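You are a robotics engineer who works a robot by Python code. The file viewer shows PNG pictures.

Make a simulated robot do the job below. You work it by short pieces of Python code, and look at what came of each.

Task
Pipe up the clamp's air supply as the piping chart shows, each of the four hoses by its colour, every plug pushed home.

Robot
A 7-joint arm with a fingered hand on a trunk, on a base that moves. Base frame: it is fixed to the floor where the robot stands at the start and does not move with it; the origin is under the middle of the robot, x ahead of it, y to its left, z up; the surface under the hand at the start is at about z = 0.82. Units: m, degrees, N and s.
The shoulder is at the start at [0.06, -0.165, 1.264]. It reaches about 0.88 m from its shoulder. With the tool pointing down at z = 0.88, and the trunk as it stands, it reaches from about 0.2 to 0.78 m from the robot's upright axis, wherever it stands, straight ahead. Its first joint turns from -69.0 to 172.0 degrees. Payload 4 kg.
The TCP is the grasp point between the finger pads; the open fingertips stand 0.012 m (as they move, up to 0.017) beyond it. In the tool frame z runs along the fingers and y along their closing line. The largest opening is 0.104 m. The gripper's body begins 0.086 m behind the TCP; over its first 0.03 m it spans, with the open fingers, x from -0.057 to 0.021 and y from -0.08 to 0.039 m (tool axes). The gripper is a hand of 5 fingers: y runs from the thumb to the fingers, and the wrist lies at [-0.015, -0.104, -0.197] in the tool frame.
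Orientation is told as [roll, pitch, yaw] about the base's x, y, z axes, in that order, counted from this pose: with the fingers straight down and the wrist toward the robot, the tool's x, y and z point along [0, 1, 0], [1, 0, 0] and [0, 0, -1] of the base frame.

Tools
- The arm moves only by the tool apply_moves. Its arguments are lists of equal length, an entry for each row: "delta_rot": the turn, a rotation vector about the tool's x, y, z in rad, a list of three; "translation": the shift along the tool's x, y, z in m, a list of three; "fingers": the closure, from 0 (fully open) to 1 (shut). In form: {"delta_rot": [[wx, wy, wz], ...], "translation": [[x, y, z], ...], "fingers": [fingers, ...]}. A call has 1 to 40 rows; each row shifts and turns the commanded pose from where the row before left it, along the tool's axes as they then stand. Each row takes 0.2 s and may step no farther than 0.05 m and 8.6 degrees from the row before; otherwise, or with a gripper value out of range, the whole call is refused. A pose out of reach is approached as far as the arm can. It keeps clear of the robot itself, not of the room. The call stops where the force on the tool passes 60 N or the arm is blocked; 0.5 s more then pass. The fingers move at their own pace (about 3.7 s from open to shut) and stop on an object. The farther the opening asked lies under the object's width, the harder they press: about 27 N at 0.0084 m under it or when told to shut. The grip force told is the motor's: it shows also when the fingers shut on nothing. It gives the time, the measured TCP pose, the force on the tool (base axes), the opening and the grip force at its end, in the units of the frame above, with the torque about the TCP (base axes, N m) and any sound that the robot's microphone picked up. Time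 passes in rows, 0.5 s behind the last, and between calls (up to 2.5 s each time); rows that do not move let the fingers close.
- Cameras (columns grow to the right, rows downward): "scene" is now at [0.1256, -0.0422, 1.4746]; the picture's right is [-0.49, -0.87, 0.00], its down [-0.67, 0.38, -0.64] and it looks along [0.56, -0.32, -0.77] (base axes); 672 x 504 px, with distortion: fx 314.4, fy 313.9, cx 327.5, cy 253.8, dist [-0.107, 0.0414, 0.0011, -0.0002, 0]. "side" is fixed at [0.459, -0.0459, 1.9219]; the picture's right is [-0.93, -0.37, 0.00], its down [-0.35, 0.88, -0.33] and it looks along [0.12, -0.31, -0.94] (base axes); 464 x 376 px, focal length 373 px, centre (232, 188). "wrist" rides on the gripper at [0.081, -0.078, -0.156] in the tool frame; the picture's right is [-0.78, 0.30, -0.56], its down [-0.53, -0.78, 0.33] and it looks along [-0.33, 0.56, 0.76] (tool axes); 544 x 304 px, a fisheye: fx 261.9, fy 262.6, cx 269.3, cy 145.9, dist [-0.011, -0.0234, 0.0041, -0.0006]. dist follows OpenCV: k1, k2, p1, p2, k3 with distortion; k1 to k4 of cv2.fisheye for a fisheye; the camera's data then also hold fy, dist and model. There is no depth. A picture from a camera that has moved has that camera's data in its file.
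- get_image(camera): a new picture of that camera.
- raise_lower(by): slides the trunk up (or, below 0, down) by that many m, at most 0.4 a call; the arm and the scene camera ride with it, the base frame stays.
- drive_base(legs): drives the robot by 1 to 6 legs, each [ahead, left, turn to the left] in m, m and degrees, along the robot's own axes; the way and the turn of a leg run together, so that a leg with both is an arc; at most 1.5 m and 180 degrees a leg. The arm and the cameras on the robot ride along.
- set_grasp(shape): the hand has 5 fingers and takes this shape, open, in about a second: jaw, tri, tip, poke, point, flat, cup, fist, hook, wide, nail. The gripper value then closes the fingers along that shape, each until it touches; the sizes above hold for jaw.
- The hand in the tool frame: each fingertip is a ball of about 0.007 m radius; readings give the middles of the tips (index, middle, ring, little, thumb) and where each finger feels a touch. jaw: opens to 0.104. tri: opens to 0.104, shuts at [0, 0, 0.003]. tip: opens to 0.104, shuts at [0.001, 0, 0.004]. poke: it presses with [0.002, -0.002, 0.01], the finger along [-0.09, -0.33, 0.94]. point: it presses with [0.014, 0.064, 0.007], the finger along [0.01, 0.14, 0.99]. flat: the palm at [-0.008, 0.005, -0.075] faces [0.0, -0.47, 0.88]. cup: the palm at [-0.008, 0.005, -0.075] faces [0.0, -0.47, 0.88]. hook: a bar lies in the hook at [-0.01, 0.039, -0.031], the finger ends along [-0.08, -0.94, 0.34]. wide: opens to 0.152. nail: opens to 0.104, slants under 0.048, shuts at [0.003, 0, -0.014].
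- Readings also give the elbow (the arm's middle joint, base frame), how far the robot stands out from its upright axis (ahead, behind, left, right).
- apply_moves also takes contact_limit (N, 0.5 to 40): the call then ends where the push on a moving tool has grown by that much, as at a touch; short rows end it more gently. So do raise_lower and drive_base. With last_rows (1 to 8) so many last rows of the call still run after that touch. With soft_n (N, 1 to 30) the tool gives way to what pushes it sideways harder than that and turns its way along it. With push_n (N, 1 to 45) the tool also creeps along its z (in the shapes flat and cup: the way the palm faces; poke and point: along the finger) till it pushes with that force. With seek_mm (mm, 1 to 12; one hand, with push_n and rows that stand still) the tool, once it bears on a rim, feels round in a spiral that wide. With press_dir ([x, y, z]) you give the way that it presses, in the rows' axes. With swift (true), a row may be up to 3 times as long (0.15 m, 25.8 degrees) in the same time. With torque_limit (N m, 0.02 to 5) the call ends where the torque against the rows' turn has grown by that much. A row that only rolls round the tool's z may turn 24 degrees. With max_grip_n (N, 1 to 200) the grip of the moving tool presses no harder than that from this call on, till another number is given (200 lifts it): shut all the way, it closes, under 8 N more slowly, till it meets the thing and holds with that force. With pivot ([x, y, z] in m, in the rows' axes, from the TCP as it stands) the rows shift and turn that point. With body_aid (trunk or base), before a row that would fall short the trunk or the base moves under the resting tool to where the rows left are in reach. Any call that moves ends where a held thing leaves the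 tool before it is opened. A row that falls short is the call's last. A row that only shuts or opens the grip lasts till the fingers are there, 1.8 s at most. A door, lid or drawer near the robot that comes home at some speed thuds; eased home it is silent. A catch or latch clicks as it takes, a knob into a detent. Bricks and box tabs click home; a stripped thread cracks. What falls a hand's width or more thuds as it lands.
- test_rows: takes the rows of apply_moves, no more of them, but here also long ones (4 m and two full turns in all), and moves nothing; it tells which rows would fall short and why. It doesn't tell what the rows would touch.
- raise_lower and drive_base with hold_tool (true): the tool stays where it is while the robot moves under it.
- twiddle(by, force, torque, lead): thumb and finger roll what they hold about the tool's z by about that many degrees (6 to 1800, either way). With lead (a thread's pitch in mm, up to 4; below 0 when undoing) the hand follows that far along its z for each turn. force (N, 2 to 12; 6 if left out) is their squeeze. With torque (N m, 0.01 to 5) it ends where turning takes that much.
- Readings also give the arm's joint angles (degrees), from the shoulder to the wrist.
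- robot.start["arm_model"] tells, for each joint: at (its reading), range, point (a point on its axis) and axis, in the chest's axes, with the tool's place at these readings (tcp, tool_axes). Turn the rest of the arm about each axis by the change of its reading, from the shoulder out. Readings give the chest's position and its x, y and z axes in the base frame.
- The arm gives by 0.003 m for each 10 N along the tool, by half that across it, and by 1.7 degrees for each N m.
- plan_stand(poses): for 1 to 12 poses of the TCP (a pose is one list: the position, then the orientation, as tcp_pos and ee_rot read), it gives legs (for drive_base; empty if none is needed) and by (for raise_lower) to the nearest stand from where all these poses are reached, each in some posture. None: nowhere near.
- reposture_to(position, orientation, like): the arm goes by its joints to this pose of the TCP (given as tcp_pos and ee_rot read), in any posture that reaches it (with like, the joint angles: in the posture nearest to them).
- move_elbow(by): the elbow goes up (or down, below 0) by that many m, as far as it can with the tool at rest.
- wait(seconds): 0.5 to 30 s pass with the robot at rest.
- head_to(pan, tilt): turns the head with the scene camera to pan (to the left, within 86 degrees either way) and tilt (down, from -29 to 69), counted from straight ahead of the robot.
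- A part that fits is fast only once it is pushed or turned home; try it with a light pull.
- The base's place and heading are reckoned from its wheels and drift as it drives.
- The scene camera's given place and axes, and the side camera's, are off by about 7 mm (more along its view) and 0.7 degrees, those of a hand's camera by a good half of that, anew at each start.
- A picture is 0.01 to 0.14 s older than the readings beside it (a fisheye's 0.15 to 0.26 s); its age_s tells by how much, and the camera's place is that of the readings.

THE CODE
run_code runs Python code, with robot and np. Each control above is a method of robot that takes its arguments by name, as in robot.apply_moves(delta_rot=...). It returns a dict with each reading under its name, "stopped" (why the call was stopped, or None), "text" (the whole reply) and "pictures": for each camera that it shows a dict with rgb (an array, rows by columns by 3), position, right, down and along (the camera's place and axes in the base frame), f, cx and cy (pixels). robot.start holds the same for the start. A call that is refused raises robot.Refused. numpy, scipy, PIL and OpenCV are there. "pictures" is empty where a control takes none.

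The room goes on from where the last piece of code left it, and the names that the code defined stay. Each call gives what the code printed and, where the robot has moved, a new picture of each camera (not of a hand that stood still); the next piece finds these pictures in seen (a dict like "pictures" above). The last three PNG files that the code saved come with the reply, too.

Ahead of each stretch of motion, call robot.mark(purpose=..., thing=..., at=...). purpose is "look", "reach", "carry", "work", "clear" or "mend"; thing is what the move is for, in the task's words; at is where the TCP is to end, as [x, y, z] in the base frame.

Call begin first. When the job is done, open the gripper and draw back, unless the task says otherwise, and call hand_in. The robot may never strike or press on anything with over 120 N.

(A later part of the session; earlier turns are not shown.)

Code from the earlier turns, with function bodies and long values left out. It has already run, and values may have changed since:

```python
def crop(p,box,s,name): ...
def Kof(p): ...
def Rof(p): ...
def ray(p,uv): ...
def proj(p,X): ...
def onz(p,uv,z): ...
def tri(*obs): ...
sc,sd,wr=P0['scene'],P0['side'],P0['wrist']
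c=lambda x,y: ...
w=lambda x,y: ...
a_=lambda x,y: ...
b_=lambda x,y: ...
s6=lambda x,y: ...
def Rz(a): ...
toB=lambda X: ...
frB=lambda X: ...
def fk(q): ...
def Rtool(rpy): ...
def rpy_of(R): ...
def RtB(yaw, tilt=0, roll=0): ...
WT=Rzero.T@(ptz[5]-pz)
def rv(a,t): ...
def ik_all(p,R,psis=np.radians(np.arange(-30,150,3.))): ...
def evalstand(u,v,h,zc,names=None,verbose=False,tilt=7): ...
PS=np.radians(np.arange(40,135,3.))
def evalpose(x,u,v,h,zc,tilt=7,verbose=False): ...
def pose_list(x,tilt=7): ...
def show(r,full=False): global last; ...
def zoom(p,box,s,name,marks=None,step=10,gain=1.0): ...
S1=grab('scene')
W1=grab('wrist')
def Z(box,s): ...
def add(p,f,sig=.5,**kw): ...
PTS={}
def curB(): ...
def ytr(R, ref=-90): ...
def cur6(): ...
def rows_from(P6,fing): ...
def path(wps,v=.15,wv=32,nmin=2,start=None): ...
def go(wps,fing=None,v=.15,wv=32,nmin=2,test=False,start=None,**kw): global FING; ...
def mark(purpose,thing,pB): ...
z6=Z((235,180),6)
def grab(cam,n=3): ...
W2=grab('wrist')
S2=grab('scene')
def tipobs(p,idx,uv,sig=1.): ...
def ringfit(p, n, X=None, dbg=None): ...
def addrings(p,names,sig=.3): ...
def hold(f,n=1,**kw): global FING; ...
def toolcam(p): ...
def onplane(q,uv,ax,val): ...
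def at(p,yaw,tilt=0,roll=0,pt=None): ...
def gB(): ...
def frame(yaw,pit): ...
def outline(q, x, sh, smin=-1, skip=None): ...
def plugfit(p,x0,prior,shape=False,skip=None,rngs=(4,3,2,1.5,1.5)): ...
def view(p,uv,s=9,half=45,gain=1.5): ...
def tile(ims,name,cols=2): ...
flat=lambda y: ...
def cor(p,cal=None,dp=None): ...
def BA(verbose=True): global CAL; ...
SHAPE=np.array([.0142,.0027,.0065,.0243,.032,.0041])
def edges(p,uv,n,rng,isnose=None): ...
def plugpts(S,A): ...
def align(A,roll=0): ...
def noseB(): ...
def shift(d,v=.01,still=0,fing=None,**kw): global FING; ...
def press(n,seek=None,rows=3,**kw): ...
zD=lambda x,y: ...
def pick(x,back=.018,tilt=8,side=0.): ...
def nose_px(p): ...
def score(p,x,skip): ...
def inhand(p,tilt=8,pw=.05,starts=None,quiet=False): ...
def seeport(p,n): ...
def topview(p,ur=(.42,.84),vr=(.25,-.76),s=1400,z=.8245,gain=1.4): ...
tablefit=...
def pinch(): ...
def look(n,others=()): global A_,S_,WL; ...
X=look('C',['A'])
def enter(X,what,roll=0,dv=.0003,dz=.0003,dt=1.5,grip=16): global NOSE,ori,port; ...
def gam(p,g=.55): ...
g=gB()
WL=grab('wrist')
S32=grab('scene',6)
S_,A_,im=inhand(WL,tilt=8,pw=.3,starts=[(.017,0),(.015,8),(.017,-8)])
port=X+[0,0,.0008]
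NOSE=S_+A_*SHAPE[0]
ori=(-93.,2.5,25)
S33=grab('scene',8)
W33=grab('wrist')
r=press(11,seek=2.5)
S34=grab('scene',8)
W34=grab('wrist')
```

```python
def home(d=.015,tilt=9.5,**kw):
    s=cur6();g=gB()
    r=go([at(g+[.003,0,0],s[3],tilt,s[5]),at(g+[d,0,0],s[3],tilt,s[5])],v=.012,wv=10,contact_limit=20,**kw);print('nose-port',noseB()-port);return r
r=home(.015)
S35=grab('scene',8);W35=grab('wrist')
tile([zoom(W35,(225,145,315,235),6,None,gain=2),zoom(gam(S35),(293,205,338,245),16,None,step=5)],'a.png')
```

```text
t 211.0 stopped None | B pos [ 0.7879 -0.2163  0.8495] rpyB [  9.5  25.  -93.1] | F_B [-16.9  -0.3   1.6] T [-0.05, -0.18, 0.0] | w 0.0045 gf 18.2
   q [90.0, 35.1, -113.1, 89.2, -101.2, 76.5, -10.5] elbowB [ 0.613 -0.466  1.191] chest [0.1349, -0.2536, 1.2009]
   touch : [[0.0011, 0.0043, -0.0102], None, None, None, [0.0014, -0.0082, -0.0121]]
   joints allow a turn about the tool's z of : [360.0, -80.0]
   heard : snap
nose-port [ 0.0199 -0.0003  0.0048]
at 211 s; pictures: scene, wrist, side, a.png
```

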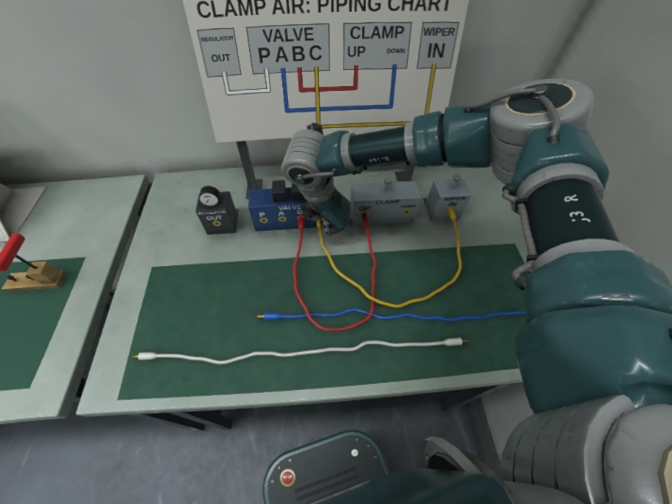

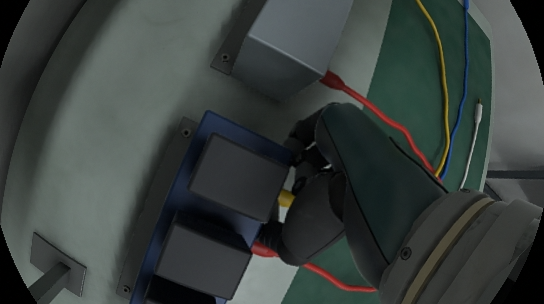

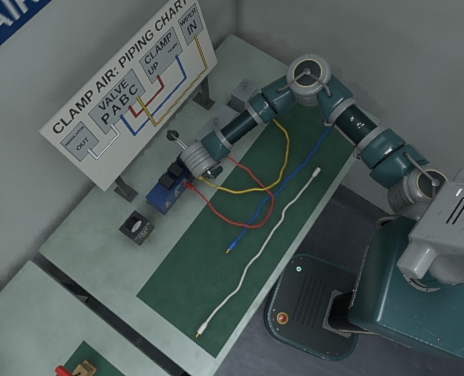

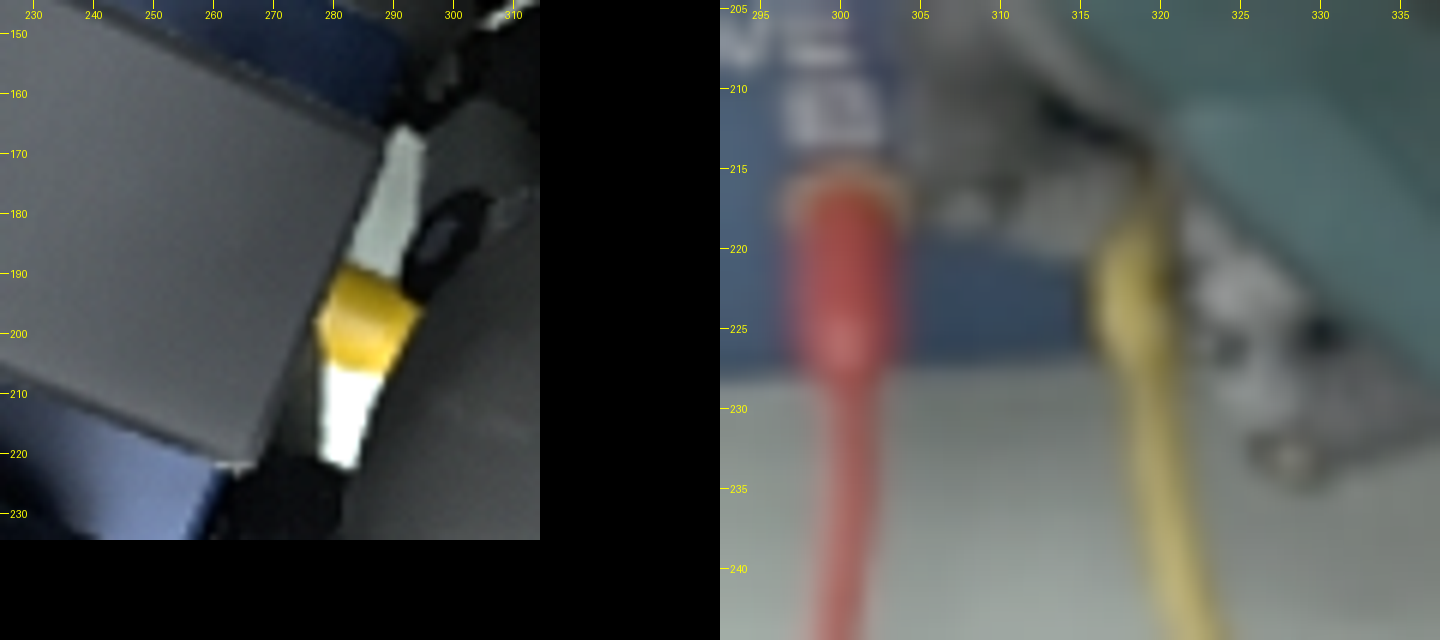

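```python
r=shift([-.013,0,0],v=.02,still=3)
def ev6(x6,u,v,h=13.7,zc=1.2):
    Rr=Rz(np.radians(h));r=ik_all(Rr.T@(np.array(x6[:3])-[u,v,zc]),Rr.T@RtB(*x6[3:]),PS)
    if r is None: return 'far'
    Q,m,ps,E,d=r;m=np.minimum(m,Q[:,3]-25);m=np.where(Q[:,4]>0,-50,m);i=np.argmax(m)
    return (np.round(Q[i]),round(m[i]),ps[m>3][[0,-1]].round() if (m>3).any() else None,round(d,3))
cB=toB(last['chest position']);print(cB)
for du,dv in((0,0),(.02,.12),(.03,.16)):
    print(du,dv)
    for n,x6 in dict(A=at([.79,-.135,.859],-92,8,-15),A0=at([.71,-.135,.862],-92,8,-15),A1=at([.76,-.135,.859],-92,0,-15),P=at([.79,-.093,.859],-92,8,-15),P0=at([.71,-.093,.862],-92,8,-15),OUT=at([.79,.015,.859],-92,8),wL=at([.51,.117,.827],-3,8),wR=at([.493,-.45,.827],-180,8),bL=at([.575,-.117,.827],-4,8)).items():
        print('  ',n,ev6(x6,cB[0]+du,cB[1]+dv))
S36=grab('scene');topview(S36).save('a.png')
```

```text
t 212.9 stopped None | B pos [ 0.7863 -0.2182  0.8498] rpyB [  9.9  25.2 -92.9] | F_B [ 5.2  0.9 -1.8] T [-0.02, 0.01, 0.1] | w 0.0043 gf 18.1
   q [90.3, 35.9, -113.1, 91.6, -102.1, 76.7, -8.8] elbowB [ 0.608 -0.469  1.192] chest [0.1384, -0.2553, 1.2016]
   mean force : [4.5, -0.34, -1.03]
   touch : [[0.0013, 0.0044, -0.0101], None, None, None, [0.0041, -0.008, -0.0106]]
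   joints allow a turn about the tool's z of : [360.0, -80.0]
   nose-port [ 0.0182 -0.0021  0.0053] tips [0.0028, 0.0088, -0.0132] [0.0034, -0.0125, -0.0144]
[ 0.1957 -0.2146  1.2016]
0 0
   A (array([  86.,   -9., -134.,   44.,  -88.,  103.,  -22.]), 12, array([106., 133.]), np.float64(0.627))
   A0 (array([  93.,   -6., -134.,   68.,  -81.,  102.,   -4.]), 13, array([115., 133.]), np.float64(0.569))
   A1 (array([  88.,   -9., -136.,   47.,  -79.,  104.,  -24.]), 11, array([115., 133.]), np.float64(0.622))
   P (array([  71.,  -14.,  -94.,   26., -133.,  114.,  -34.]), 1, None, np.float64(0.653))
   P0 (array([  90.,  -13., -134.,   58.,  -80.,  104.,   -8.]), 10, array([115., 133.]), np.float64(0.597))
   OUT far
   wL (array([  61.,  -12., -101.,   90., -153.,  100.,  -56.]), 11, array([ 64., 106.]), np.float64(0.494))
   wR (array([  68.,   75., -104.,  119.,  -85.,   88.,   59.]), 25, array([ 79., 118.]), np.float64(0.368))
   bL (array([  88.,   18., -130.,  126., -149.,   83.,  -32.]), 15, array([ 85., 133.]), np.float64(0.336))
0.02 0.12
   A (array([  93.,   12., -132.,   75.,  -95.,  100.,  -10.]), 15, array([109., 133.]), np.float64(0.547))
   A0 (array([  95.,   15., -132.,   93.,  -92.,  102.,    5.]), 13, array([112., 133.]), np.float64(0.483))
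   A1 (array([  93.,   12., -132.,   77.,  -88.,  101.,  -13.]), 14, array([112., 133.]), np.float64(0.542))
   P (array([  91.,    6., -132.,   69.,  -92.,  101.,  -11.]), 14, array([109., 133.]), np.float64(0.568))
   P0 (array([  95.,    7., -133.,   87.,  -87.,  101.,    4.]), 14, array([112., 133.]), np.float64(0.507))
   OUT (array([  90.,   -1., -124.,   59.,  -88.,   94.,  -12.]), 21, array([ 85., 133.]), np.float64(0.593))
   wL (array([  78.,   -4., -120.,  116., -141.,   97.,  -31.]), 18, array([ 70., 127.]), np.float64(0.386))
   wR (array([-50.,  82.,  16., 116., -94.,  96.,  39.]), 16, array([ 88., 109.]), np.float64(0.386))
   bL (array([  93.,   34., -147.,  140., -166.,   81.,  -28.]), -2, None, np.float64(0.266))
0.03 0.16
   A (array([  93.,   20., -131.,   83., -100.,  101.,   -8.]), 14, array([109., 133.]), np.float64(0.521))
   A0 (array([  96.,   21., -133.,  100.,  -95.,  101.,    6.]), 14, array([112., 133.]), np.float64(0.456))
   A1 (array([  95.,   19., -134.,   84.,  -90.,  100.,  -11.]), 13, array([112., 133.]), np.float64(0.516))
   P (array([  93.,   12., -132.,   78.,  -94.,  100.,   -8.]), 15, array([109., 133.]), np.float64(0.54))
   P0 (array([  95.,   14., -132.,   95.,  -91.,  102.,    6.]), 13, array([112., 133.]), np.float64(0.477))
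   OUT (array([  92.,    6., -125.,   71.,  -90.,   93.,   -8.]), 22, array([ 88., 133.]), np.float64(0.562))
   wL (array([  83.,   -3., -126.,  123., -141.,   96.,  -23.]), 19, array([ 73., 133.]), np.float64(0.351))
   wR (array([ -56.,   73.,   28.,  113., -100.,  103.,   31.]), 10, array([ 91., 103.]), np.float64(0.398))
   bL (array([  96.,   38., -157.,  143., -174.,   80.,  -26.]), -10, None, np.float64(0.249))
at 213 s; pictures: scene, wrist, side, a.png
```

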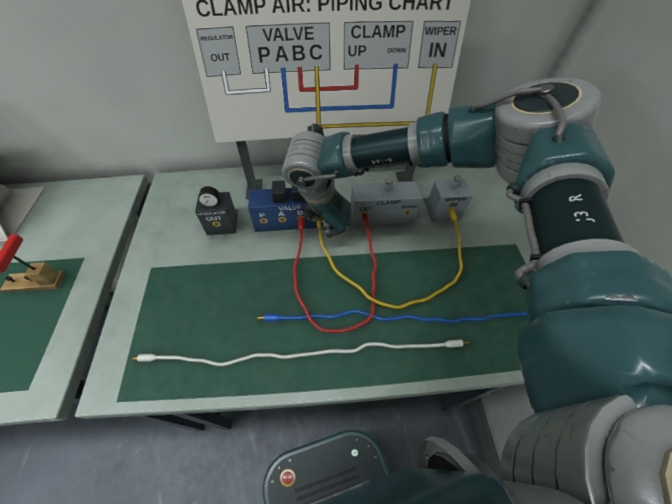

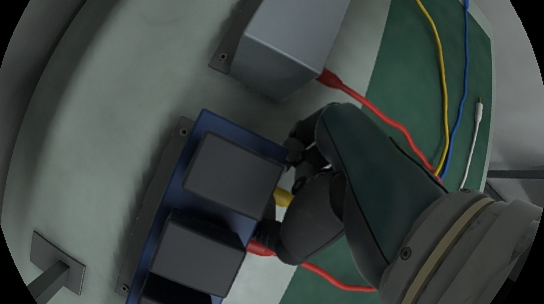

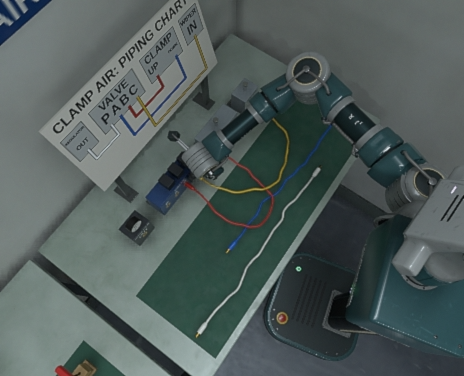

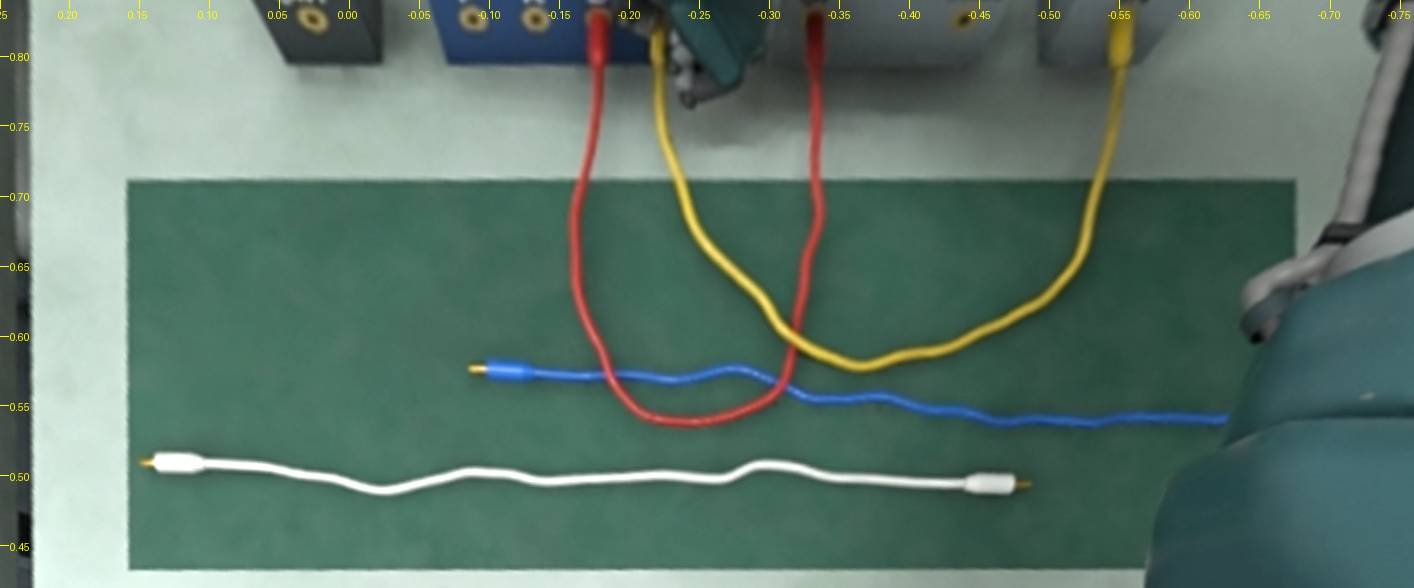

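```python
g=gB()
wps=[at(g+[-.008,-.008,.02],-93,9.5,24),at([.735,-.21,.91],-78,8,15),at([.63,-.14,.905],-25,8,3),at([.574,-.119,.87],-4,8)]
t=go(wps,fing=.77,v=.2,wv=35,test=True)
if 'every row is in reach' in t:
    mark('clear','yellow hose plug in valve port C',wps[1])
    r=hold(.78,1)
    mark('reach','blue hose, left plug',at([.574,-.118,.827],-4,8))
    r=go(wps,v=.2,wv=35)
    W37=grab('wrist');S37=grab('scene')
    x,im=tablefit(W37,(.575,-.097),86)
    tile([im,zoom(W37,(300,20,440,130),5,None,gain=1.5)],'a.png')
```

```text
18 rows: every row is in reach
fingertips at the last pose, as now bent (base frame): [[0.534, -0.254, 0.869], [0.518, -0.267, 0.913], [0.511, -0.283, 0.918], [0.506, -0.295, 0.921], [0.513, -0.246, 0.87]]
t 215.2 stopped None | B pos [ 0.7865 -0.2184  0.8497] rpyB [  9.6  25.2 -93. ] | F_B [-0.5  0.4  0. ] T [0.01, 0.0, 0.01] | w 0.0233 gf 0.0
   q [90.2, 35.8, -113.1, 91.1, -101.9, 76.7, -9.1] elbowB [ 0.613 -0.469  1.196] chest [0.1385, -0.2553, 1.2011]
   mean force : [-0.03, 0.39, 0.09]
   joints allow a turn about the tool's z of : [360.0, -80.0]
t 219.2 stopped None | B pos [ 0.571  -0.1188  0.8546] rpyB [ 8.1 -0.1 -3.9] | F_B [-0.4  0.  -0.8] T [0.02, 0.02, -0.02] | w 0.0229 gf 0.0
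   q [96.6, 16.9, -129.7, 131.8, -142.3, 83.9, -30.4] elbowB [ 0.626 -0.362  1.222] chest [0.1372, -0.2532, 1.1992]
   joints allow a turn about the tool's z of : [260.0, -30.0]
shoulder [ 0.5717 -0.0976  0.8268] dir 87.4 err 0.13 score 0.9
at 219 s; pictures: scene, wrist, side, a.png
```

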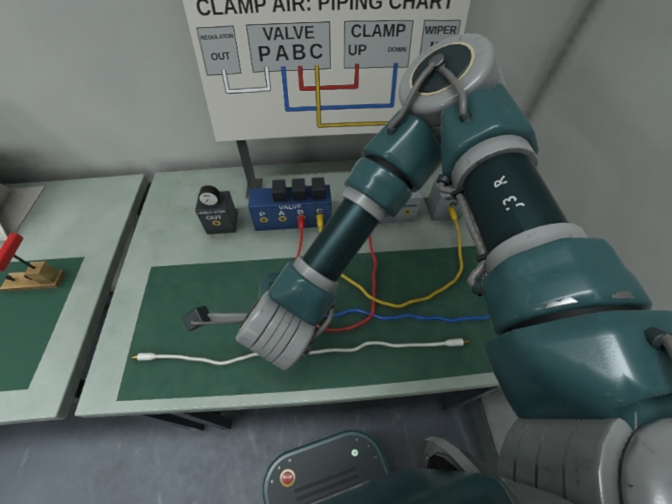

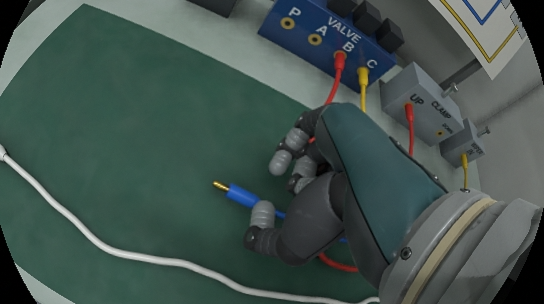

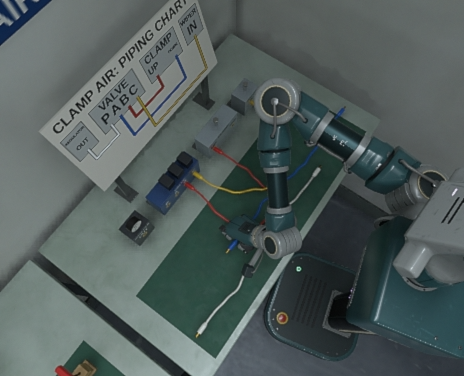

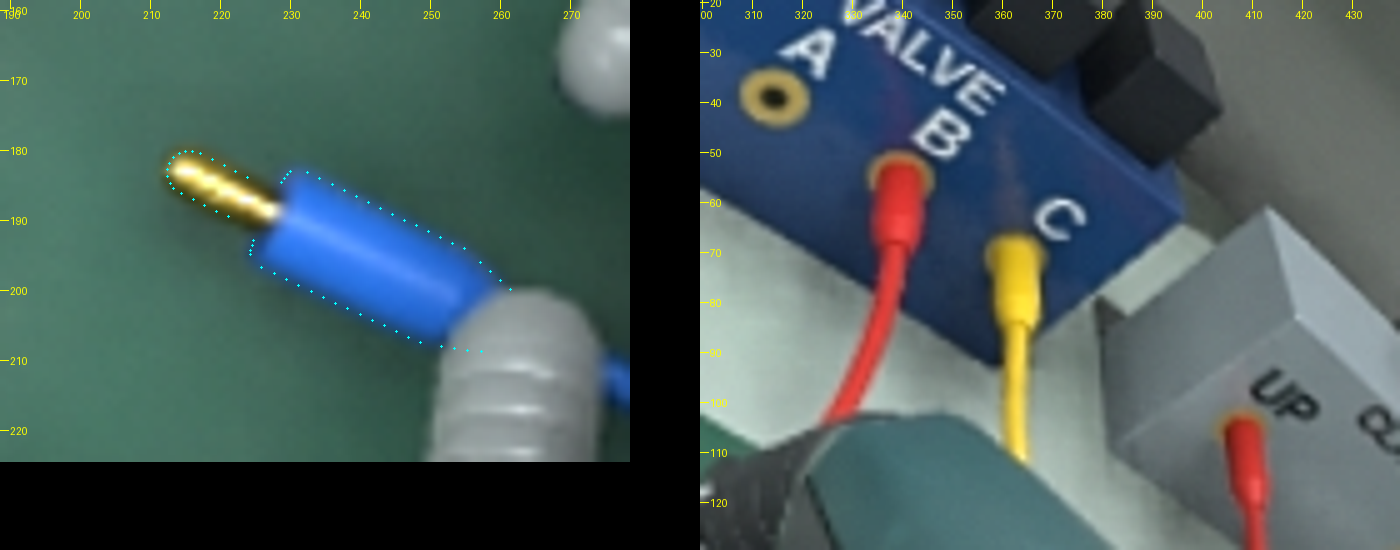

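```python
r=pick(x,back=.020)
if gB()[2]<.8315:
    r=pinch()
    W38=grab('wrist');S_,A_,im=inhand(W38);im.save('b.png')
    if r['grip_width']>.0062:
        wps=[at([.582,-.114,.858],-7,8,0),at([.655,-.112,.872],-50,8,-7),at([.708,-.135,.863],-92,7,-15)]
        t=go(wps+[at([.79,-.135,.86],-93,7,-15)],v=.12,wv=30,test=True)
        if 'every row is in reach' in t:
            mark('carry','blue hose plug to valve port A',at([.76,-.135,.859],-92,8,-15))
            r=go(wps,v=.12,wv=30,max_grip_n=15);print(r['fingertips'][0],r['fingertips'][4])
            X=look('A',['P'])
```

```text
t 220.4 stopped None | B pos [ 0.5698 -0.1177  0.8245] rpyB [ 8.1  0.1 -3. ] | F_B [ 0.2 -1.2  0.1] T [-0.01, 0.03, 0.03] | w 0.0229 gf 0.1
   q [92.8, 16.0, -132.5, 128.6, -147.0, 82.4, -29.8] elbowB [ 0.628 -0.356  1.202] chest [0.1373, -0.2533, 1.1992]
   joints allow a turn about the tool's z of : [270.0, -20.0]
t 222.3 stopped stopped in row 7: the force on the tool changed by as much as was asked; the commanded pose now lies on the row's line, as far along as the tool got | B pos [ 0.5733 -0.1188  0.8129] rpyB [ 7.6  0.2 -2.4] | F_B [-0.2 -0.7  0.5] T [0.02, -0.04, -0.01] | w 0.0229 gf 0.0
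   q [91.6, 15.7, -133.4, 127.0, -148.2, 81.5, -30.3] elbowB [ 0.629 -0.353  1.192] chest [0.1371, -0.2533, 1.1992]
   touch : [[0.002, 0.0188, -0.0066], None, None, None, None]
   joints allow a turn about the tool's z of : [270.0, -20.0]
   stopped in row 7 : the force on the tool changed by as much as was asked; the commanded pose now lies on the row's line, as far along as the tool got
G [ 0.5741 -0.1181  0.8279] aim [ 0.5723 -0.1177  0.8235]
t 224.9 stopped None | B pos [ 0.5724 -0.1185  0.813 ] rpyB [ 7.6  0.2 -2.4] | F_B [-0.3 -1.7  4.3] T [-0.02, -0.02, 0.05] | w 0.0086 gf 8.6
   q [91.4, 15.7, -133.5, 127.0, -148.3, 81.6, -30.2] elbowB [ 0.63  -0.354  1.197] chest [0.1369, -0.2533, 1.1992]
   mean force : [-0.31, -0.81, 2.96]
   touch : [[0.0033, 0.0073, -0.0115], None, None, None, [0.0024, -0.0068, -0.0147]]
   joints allow a turn about the tool's z of : [270.0, -20.0]
[0.0037, 0.0103, -0.0136] [0.0027, -0.0126, -0.0164] [ 0.5732 -0.1178  0.828 ]
shoulder(tool) [ 0.0212 -0.0021 -0.009 ] axis(tool) [ 0.9819 -0.0164  0.1885] grip behind shoulder 0.0184 | B: nose [ 0.5715 -0.0844  0.824 ] yaw,pitch [88.6 -3.3] err 0.1 score 0.94
23 rows: every row is in reach
fingertips at the last pose, as now bent (base frame): [[0.733, -0.33, 0.86], [0.723, -0.303, 0.899], [0.707, -0.294, 0.902], [0.695, -0.289, 0.906], [0.738, -0.308, 0.856]]
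t 229.2 stopped None | B pos [ 0.7073 -0.1376  0.8463] rpyB [  7.  -14.9 -92.2] | F_B [ 0.1 -0.4 -0.2] T [-0.01, 0.02, 0.01] | w 0.0063 gf 14.2
   q [85.8, 0.0, -119.9, 69.4, -93.8, 111.8, -3.0] elbowB [ 0.611 -0.259  1.164] chest [0.1374, -0.2532, 1.1982]
   touch : [[0.0051, 0.005, -0.0125], None, None, None, [0.0042, -0.008, -0.0149]]
   joints allow a turn about the tool's z of : [180.0, -160.0]
[0.0052, 0.0095, -0.013] [0.0032, -0.0113, -0.016]
shoulder(tool) [ 0.0232 -0.0039 -0.0117] axis(tool) [ 0.994  -0.1091  0.0123] grip behind shoulder 0.0192 | B: nose [ 0.7432 -0.1297  0.8604] yaw,pitch [5.5 4.4] err 0.13 score 0.9
A seen [ 0.7971 -0.1359  0.8586] score 0.73 vs map [-0.0004  0.0012  0.0003]
P seen [ 0.7967 -0.0939  0.8586] score 0.78 vs map [-0.0009  0.0009  0.0003]
at 231 s; pictures: scene, wrist, side, b.png, a.png
```

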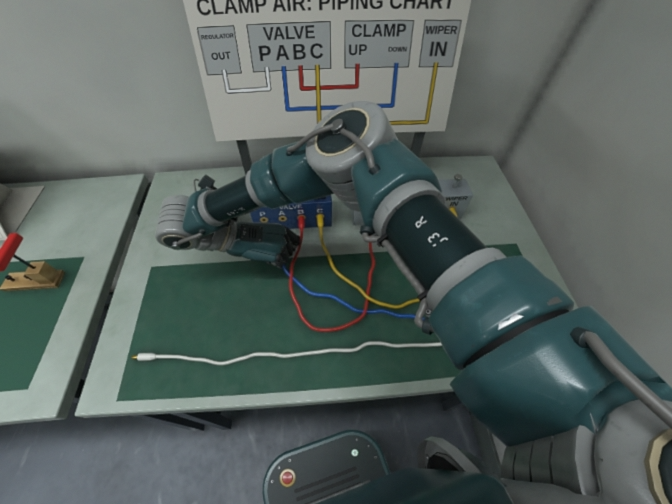

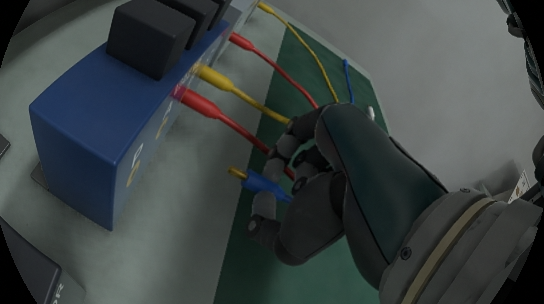

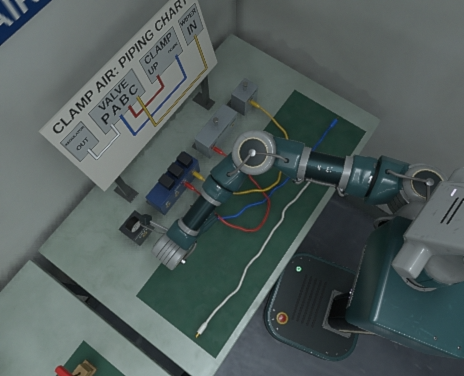

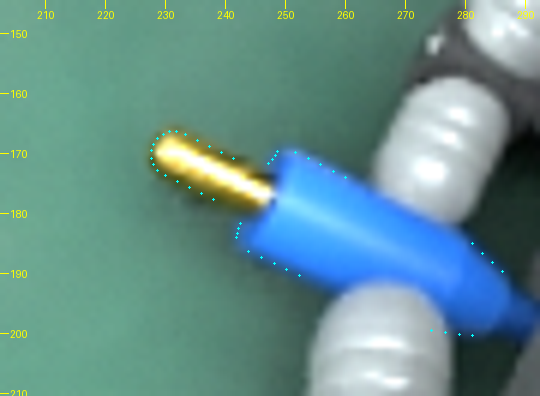

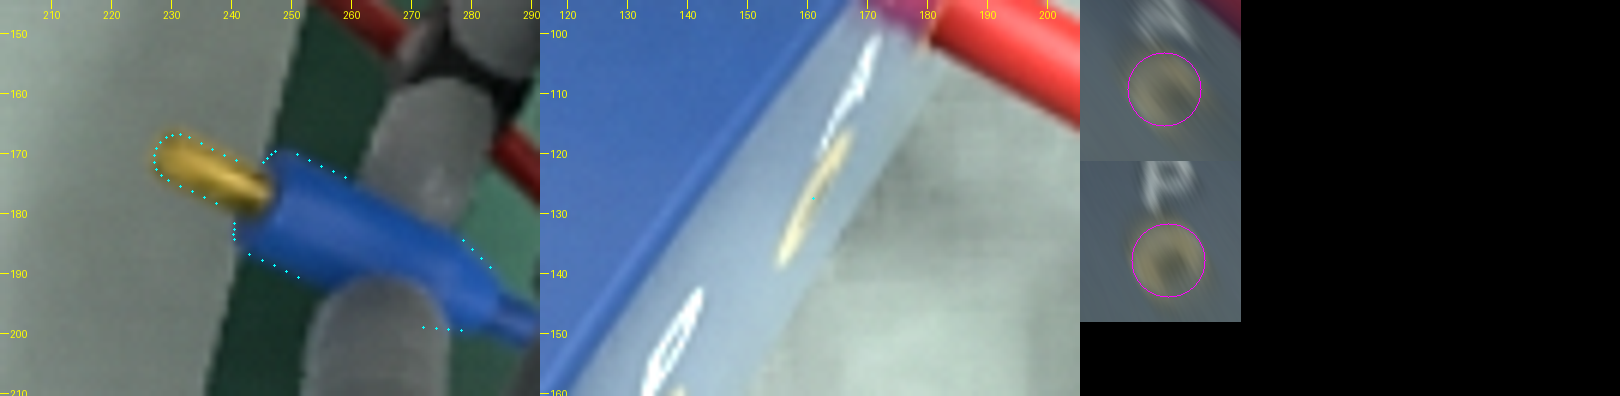

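```python
z1=Z((190,60),6);z2=Z((185,185),10)
print('gauge face',[ (toB(t[0]),t[1]) for t in [tri((cor(W1),z1(451,157)),(cor(S2),z2(238,145)),(cor(sd),s6(218,998)))]])
print('reg top FL',toB(tri((cor(W1),z1(312,128)),(cor(S2),z2(102,254)))[0]),'valve top',toB(tri((cor(W2),Z((190,0),5)(642,167)),(cor(S1),z6(86,167)))[0]))
print('gauge r',toB(onplane(dict(cor(S2)),z2(146,135),2,.925)),toB(onplane(cor(S2),z2(331,155),2,.925)))
print('solenoid',toB(tri((cor(W2),Z((190,0),5)(937,233)),(cor(S1),z6(228,85)))[0]))
ori=align(A_,-15);print(ori);NOSE=S_+A_*SHAPE[0]
for nm,v in(('A',-.136),('P',-.094)):
  for o in((-97,5,-15),(-97,9,-15),(-92,9,-12),(-92,4,-12)):
    x6=at([.816,v,.859],*o,pt=NOSE);R=RtB(*o)
    print(nm,o,'wrist',x6[:3]+R@WT,'cam',x6[:3]+R@[.083,-.082,-.165],'flange',x6[:3]+R@(WT+np.array([0,.6,.8])*.085))
t=go([at([.778,-.136,.859],-97,4,-15,pt=NOSE),at([.82,-.136,.859],-97,7,-15,pt=NOSE)],v=.06,test=True)
zoom(grab('side'),(110,190,220,290),9,'a.png',gain=1.6)
```

```text
gauge face [(array([0.8095, 0.0134, 0.9228]), [array([0.4, 0.3]), array([-0.2,  0.2]), array([-0.2,  0.1])])]
reg top FL [0.8007 0.0485 0.9005] valve top [ 0.8002 -0.0692  0.9025]
gauge r [0.8128 0.0329 0.925 ] [ 0.8029 -0.0085  0.925 ]
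solenoid [ 0.8055 -0.1249  0.9337]
(np.float64(-96.48752795469979), np.float64(2.3961271543269675), -15)
A (-97, 5, -15) wrist [0.7657 0.0136 1.0077] cam [ 0.8619 -0.0262  0.9907] flange [ 0.7634 -0.0534  0.9555]
A (-97, 9, -15) wrist [0.7532 0.0138 1.0027] cam [ 0.851  -0.0244  0.9925] flange [ 0.7556 -0.0537  0.951 ]
A (-92, 9, -12) wrist [0.7401 0.     1.0099] cam [ 0.8409 -0.0289  0.9983] flange [ 0.7485 -0.0642  0.9548]
A (-92, 4, -12) wrist [0.7557 0.0008 1.0161] cam [ 0.8546 -0.0299  0.996 ] flange [ 0.7582 -0.0633  0.9604]
P (-97, 5, -15) wrist [0.7657 0.0556 1.0077] cam [0.8619 0.0158 0.9907] flange [ 0.7634 -0.0114  0.9555]
P (-97, 9, -15) wrist [0.7532 0.0558 1.0027] cam [0.851  0.0176 0.9925] flange [ 0.7556 -0.0117  0.951 ]
P (-92, 9, -12) wrist [0.7401 0.042  1.0099] cam [0.8409 0.0131 0.9983] flange [ 0.7485 -0.0222  0.9548]
P (-92, 4, -12) wrist [0.7557 0.0428 1.0161] cam [0.8546 0.0121 0.996 ] flange [ 0.7582 -0.0213  0.9604]
9 rows: every row is in reach
fingertips at the last pose, as now bent (base frame): [[0.726, -0.331, 0.862], [0.718, -0.304, 0.9], [0.702, -0.295, 0.904], [0.691, -0.289, 0.908], [0.735, -0.311, 0.857]]
at 237 s; pictures: scene, wrist, side, a.png
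```

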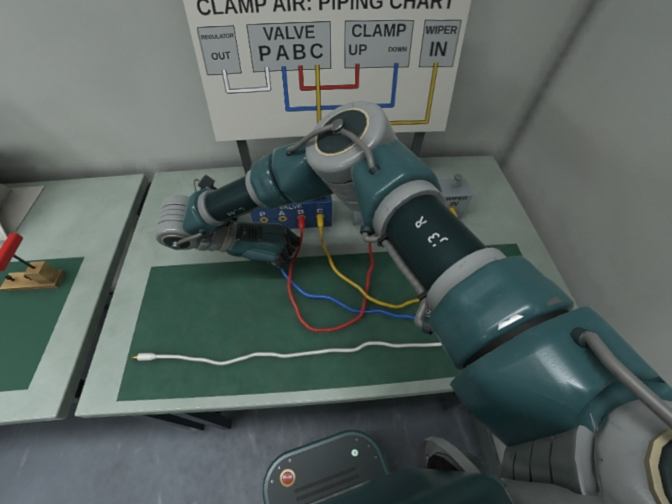

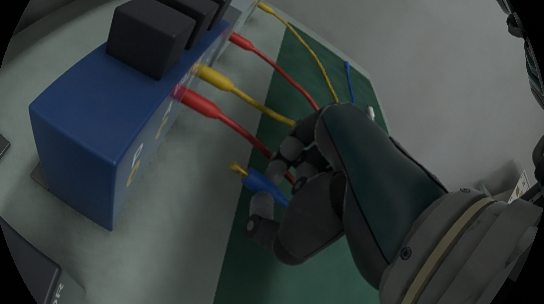

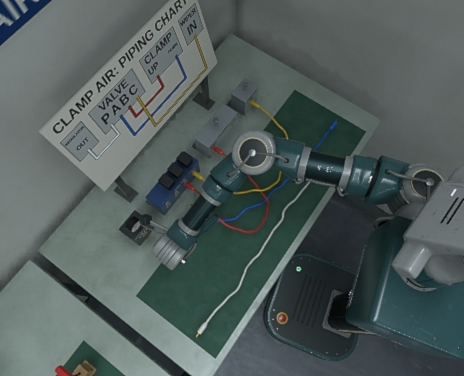

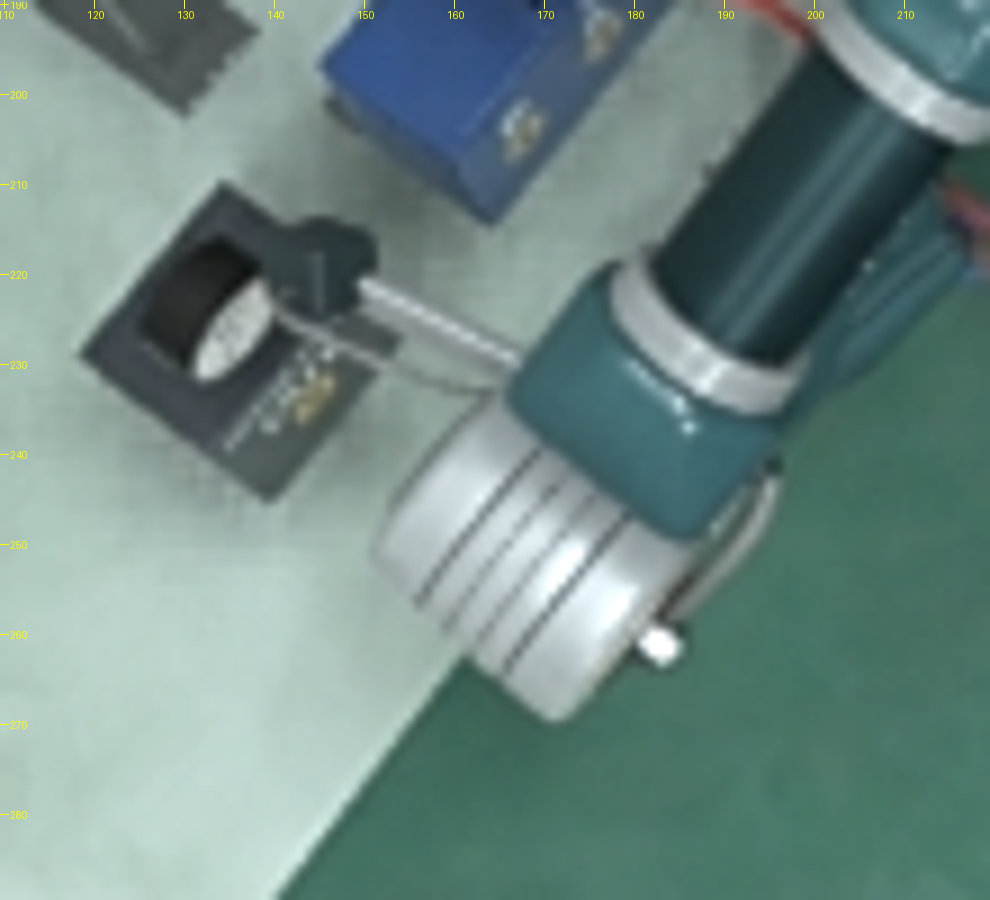

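```python
import time
r=robot.wait(seconds=.5);show(r);print(r['fingertips'][0],r['fingertips'][4])
WL=grab('wrist',1);t0=time.time();S_,A_,im=inhand(WL,tilt=0,pw=.2,starts=[(.019,0),(.019,8),(.019,-7)]);print(time.time()-t0)
tile([im,zoom(WL,(215,110,335,270),5,None,gain=2.2)],'a.png')
```

```text
t 240.4 stopped None | B pos [ 0.7069 -0.1366  0.8471] rpyB [  7.  -14.9 -92.1] | F_B [ 0.6 -0.3 -0.4] T [0.03, 0.04, 0.01] | w 0.0059 gf 12.5
   q [85.8, -0.1, -119.9, 69.4, -93.8, 111.8, -3.0] elbowB [ 0.611 -0.259  1.164] chest [0.1373, -0.2531, 1.1981]
   mean force : [0.2, 0.01, -0.41]
   touch : [[0.004, 0.0049, -0.0133], None, None, None, [0.0043, -0.0069, -0.014]]
[0.0049, 0.009, -0.0139] [0.0054, -0.0135, -0.0148]
shoulder(tool) [ 0.0247 -0.0031 -0.0134] axis(tool) [ 0.9972 -0.0206 -0.0714] grip behind shoulder 0.0196 | B: nose [ 0.744  -0.1298  0.8646] yaw,pitch [ 1.9 10.4] err 0.14 score 0.89
0.858457088470459
at 240 s; pictures: scene, wrist, side, a.png
```

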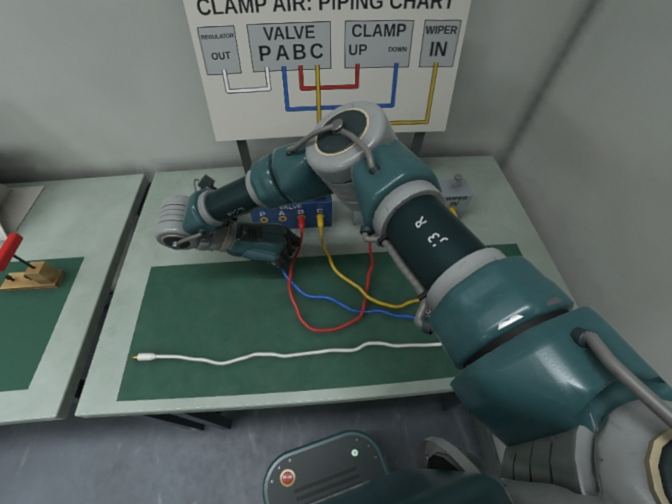

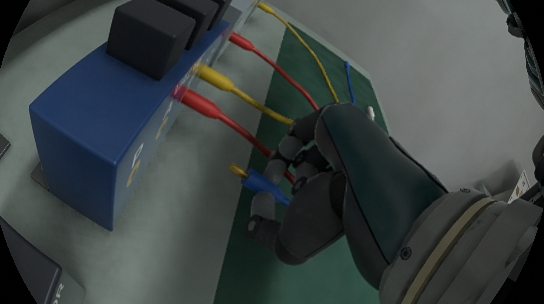

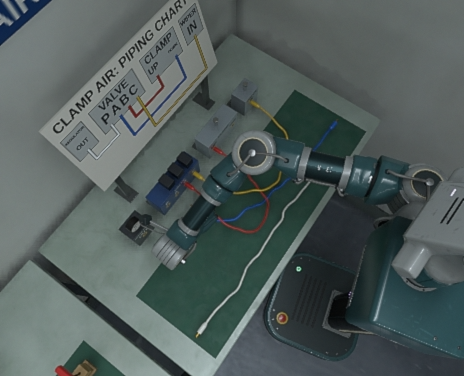

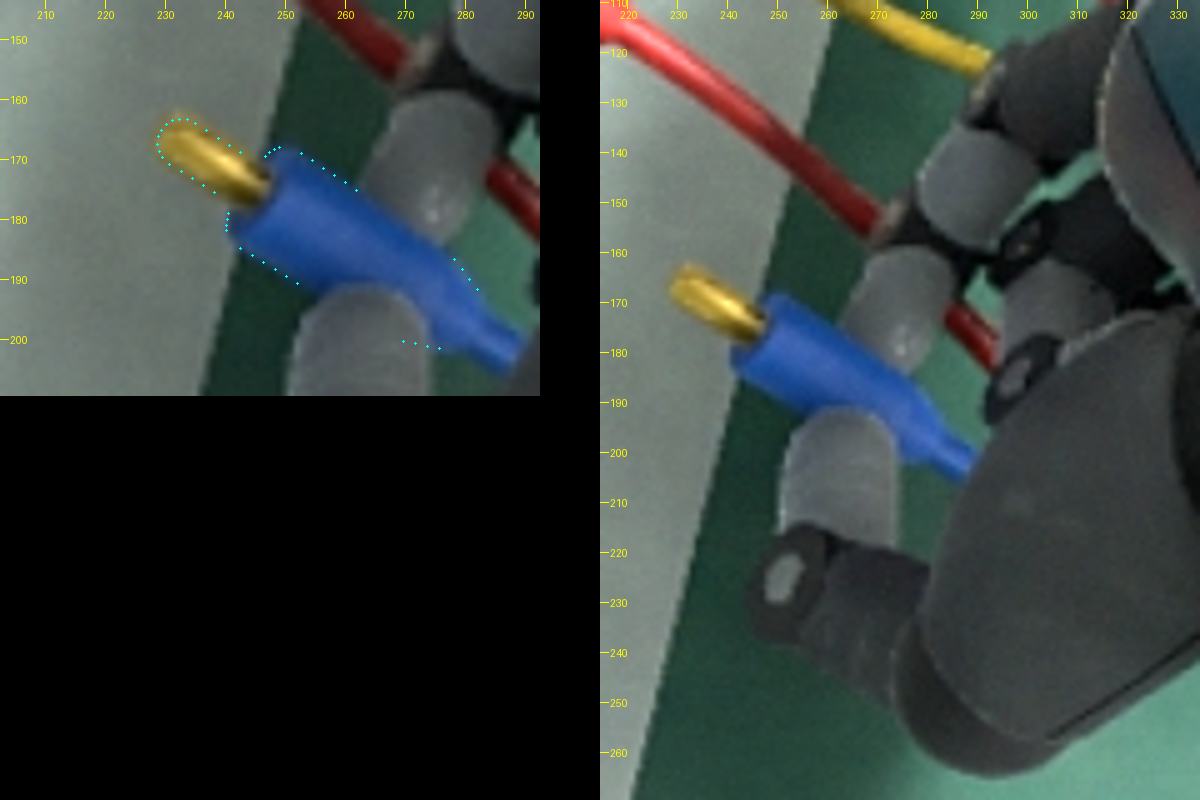

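```python
def refit(n=1):
    global WL,S_,A_,NOSE
    WL=grab('wrist',n);m=(WL['tips'][0]+WL['tips'][4])/2;b=float((S_-m)@A_);y=np.degrees(A_[1])
    S_,A_,im=inhand(WL,tilt=np.degrees(A_[2]),pw=.12,starts=[(b,y-4),(b,y+4)]);NOSE=S_+A_*SHAPE[0];return im
def feed(X,what,roll=0,dt=3,dz=.0008,pre=.019,mint=-1):
    global port,NOSE,ori
    port=X+[0,0,dz];NOSE=S_+A_*SHAPE[0];ori=align(A_,roll);ori=(ori[0],max(mint,ori[1]+dt),roll);print('ori',np.round(ori,1))
    r=go([at(port+[-pre,0,0],*ori,pt=NOSE)],v=.06)
    N0=NOSE.copy();im=refit();print('nose-port',noseB()-port)
    if r['stopped'] or np.linalg.norm(NOSE-N0)>.007 or np.linalg.norm(r['contact_force'])>2.5: print('CHECK');im.save('a.png');return r
    mark('work',what,at(port+[.016,0,0],*ori,pt=NOSE))
    r=go([at(port+[-.006,0,0],*ori,pt=NOSE),at(port+[.011,0,0],*ori,pt=NOSE)],v=.022,contact_limit=4);print('nose-port',noseB()-port,r['fingertips'][0],r['fingertips'][4])
    Wn=grab('wrist',1);tile([im]+[zoom(p,(225,145,315,235),6,None,gain=2.2) for p in(WL,Wn)],'a.png',3)
    return r
r=feed(X,'blue hose plug into valve port A',roll=-15)
```

```text
ori [-91.2  -0.8 -15. ]
t 241.9 stopped None | B pos [ 0.7394 -0.1438  0.8458] rpyB [ -0.5 -14.9 -91.1] | F_B [-1.1 -0.6 -0.7] T [0.0, 0.0, 0.01] | w 0.0059 gf 12.8
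   q [84.6, -1.4, -119.9, 56.6, -92.9, 112.0, -17.8] elbowB [ 0.611 -0.252  1.156] chest [0.1375, -0.2531, 1.1981]
   touch : [[0.0039, 0.0042, -0.0137], None, None, None, [0.0039, -0.0082, -0.0144]]
   joints allow a turn about the tool's z of : [190.0, -150.0]
shoulder(tool) [ 0.0222 -0.0042 -0.0128] axis(tool) [ 0.9918 -0.0997 -0.0799] grip behind shoulder 0.0187 | B: nose [ 0.7759 -0.1355  0.8575] yaw,pitch [5.5 2.5] err 0.19 score 0.8
nose-port [-0.0212  0.0004 -0.0019]
t 245.3 stopped stopped in row 10: the force on the tool changed by as much as was asked; the commanded pose now lies on the row's line, as far along as the tool got | B pos [ 0.7645 -0.1429  0.8473] rpyB [ -1.  -14.8 -90.9] | F_B [ 1.9  1.6 -0.2] T [-0.02, 0.03, 0.05] | w 0.0059 gf 14.9
   q [80.3, -2.0, -112.1, 47.9, -103.3, 115.1, -25.5] elbowB [ 0.606 -0.246  1.133] chest [0.1387, -0.2532, 1.1989]
   touch : [[0.0033, 0.0042, -0.0118], None, None, None, [0.0048, -0.0084, -0.0149]]
   joints allow a turn about the tool's z of : [30.0, -150.0]
   stopped in row 10 : the force on the tool changed by as much as was asked; the commanded pose now lies on the row's line, as far along as the tool got
nose-port [ 0.0041  0.0013 -0.0007] [0.0042, 0.0088, -0.0137] [0.0033, -0.0119, -0.0147]
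at 245 s; pictures: scene, wrist, side, a.png
```

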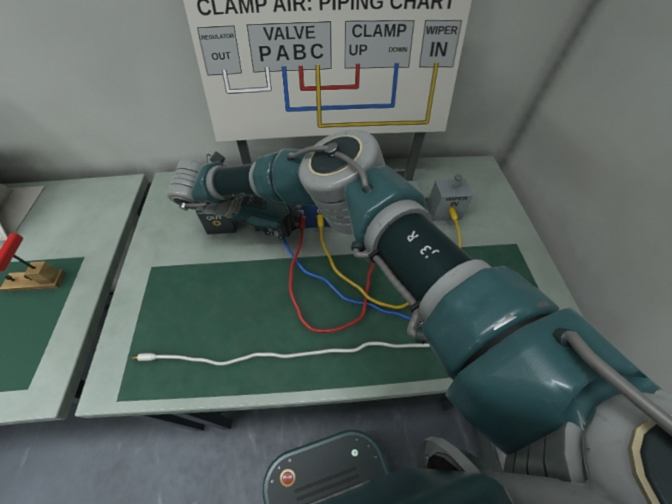

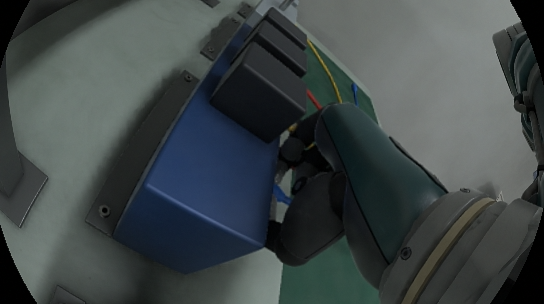

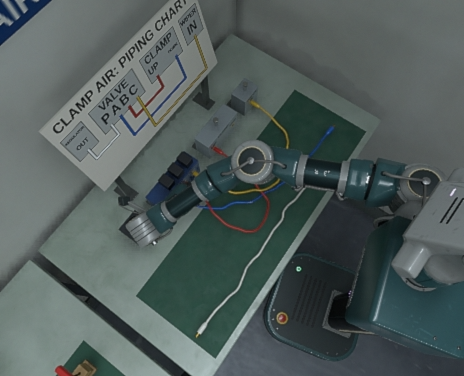

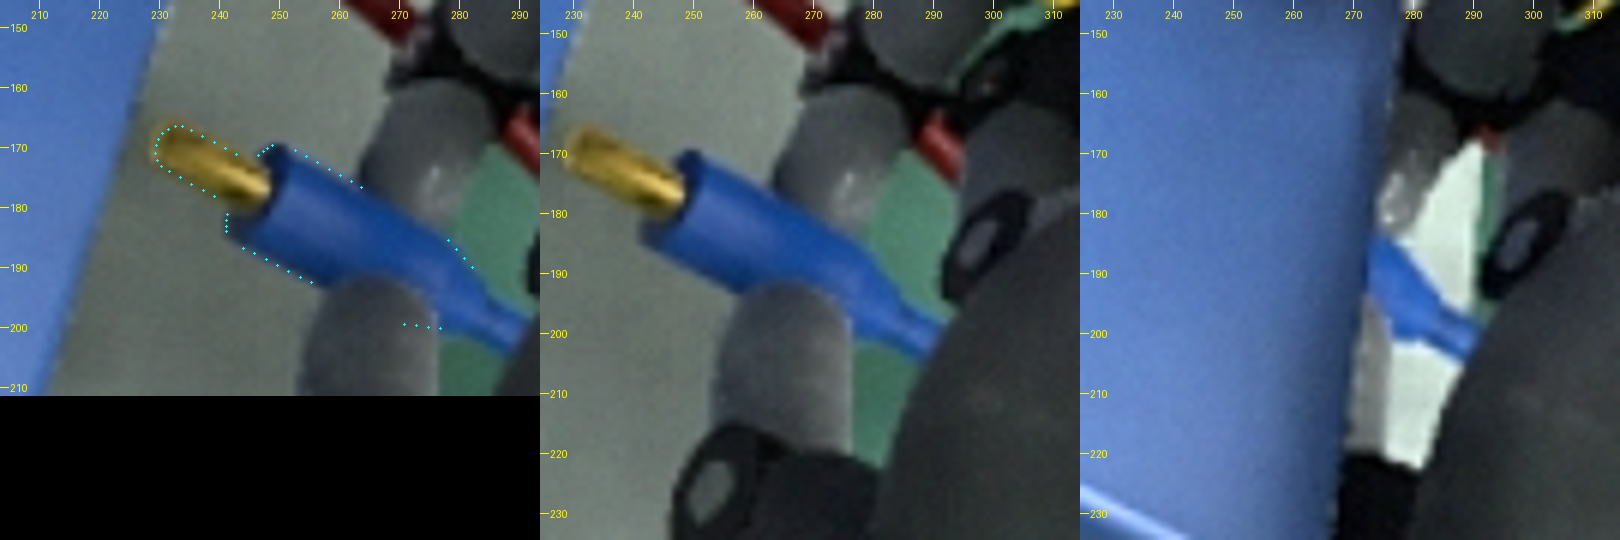

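```python
g=gB();s=cur6()
for o in((-92,7,-15),(-92,8,-12)):
    t=go([at(g+[.006,0,0],s[3],4,(o[2]-15)/2),at(g+[.012,0,0],*o),at(g+[.024,0,0],*o)],v=.012,wv=10,test=True)
```

```text
15 rows: every row is in reach
fingertips at the last pose, as now bent (base frame): [[0.733, -0.335, 0.864], [0.722, -0.309, 0.903], [0.706, -0.301, 0.906], [0.695, -0.295, 0.91], [0.738, -0.314, 0.859]]
15 rows: every row is in reach
fingertips at the last pose, as now bent (base frame): [[0.733, -0.335, 0.864], [0.721, -0.31, 0.904], [0.705, -0.303, 0.907], [0.693, -0.298, 0.911], [0.738, -0.313, 0.86]]
at 245 s; pictures: scene, wrist, side
```

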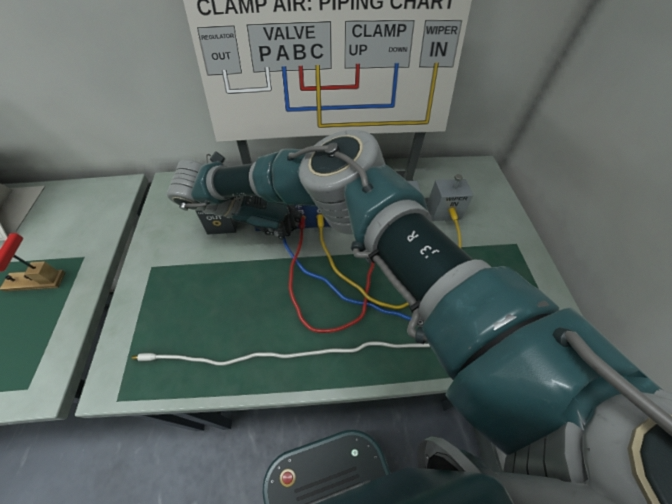

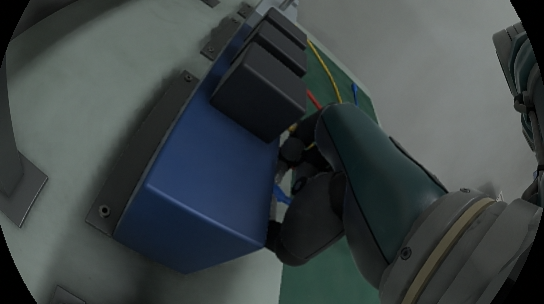

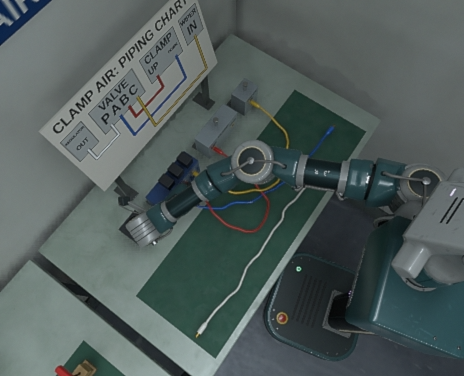

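```python
def home2(tilt=8,roll=None,yaw=None,depth=.026):
    s=cur6();g=gB();p,R=curB();m=(np.array(last['fingertips'][0])+last['fingertips'][4])/2;Gp=p+R@(S_+A_*((m-S_)@A_));n=noseB()
    d=np.clip((n+port)/2-Gp,-.003,.003);d[0]=0;rest=depth-(n-port)[0];roll=s[5] if roll is None else roll;yaw=s[3] if yaw is None else yaw
    print('side corr',d,'rest',rest)
    r=go([at(g+d*.8+[rest*.25,0,0],(s[3]+yaw)/2,(s[4]+tilt)/2,(s[5]+roll)/2),at(g+d+[rest*.5,0,0],yaw,tilt,roll),at(g+d+[rest,0,0],yaw,tilt,roll)],v=.014,wv=12,contact_limit=22)
    print('nose-port',noseB()-port,r['fingertips'][0],r['fingertips'][4]);return r
r=home2(7.5,-13,-92)
```

```text
side corr [0.     0.0025 0.0015] rest 0.021946731109399462
t 248.2 stopped None | B pos [ 0.7826 -0.1394  0.8485] rpyB [  7.7 -13.  -92.5] | F_B [-14.2  -3.1  -0.7] T [-0.03, -0.19, 0.04] | w 0.0058 gf 15.5
   q [81.0, -1.4, -113.2, 50.2, -106.5, 111.3, -19.7] elbowB [ 0.607 -0.253  1.135] chest [0.1353, -0.2536, 1.1993]
   touch : [[0.0015, 0.005, -0.0108], None, None, None, [0.0025, -0.0065, -0.0139]]
   joints allow a turn about the tool's z of : [40.0, -150.0]
   heard : snap
nose-port [0.02   0.0047 0.0061] [0.0035, 0.009, -0.0137] [0.0018, -0.0118, -0.0165]
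at 248 s; pictures: scene, wrist, side
```

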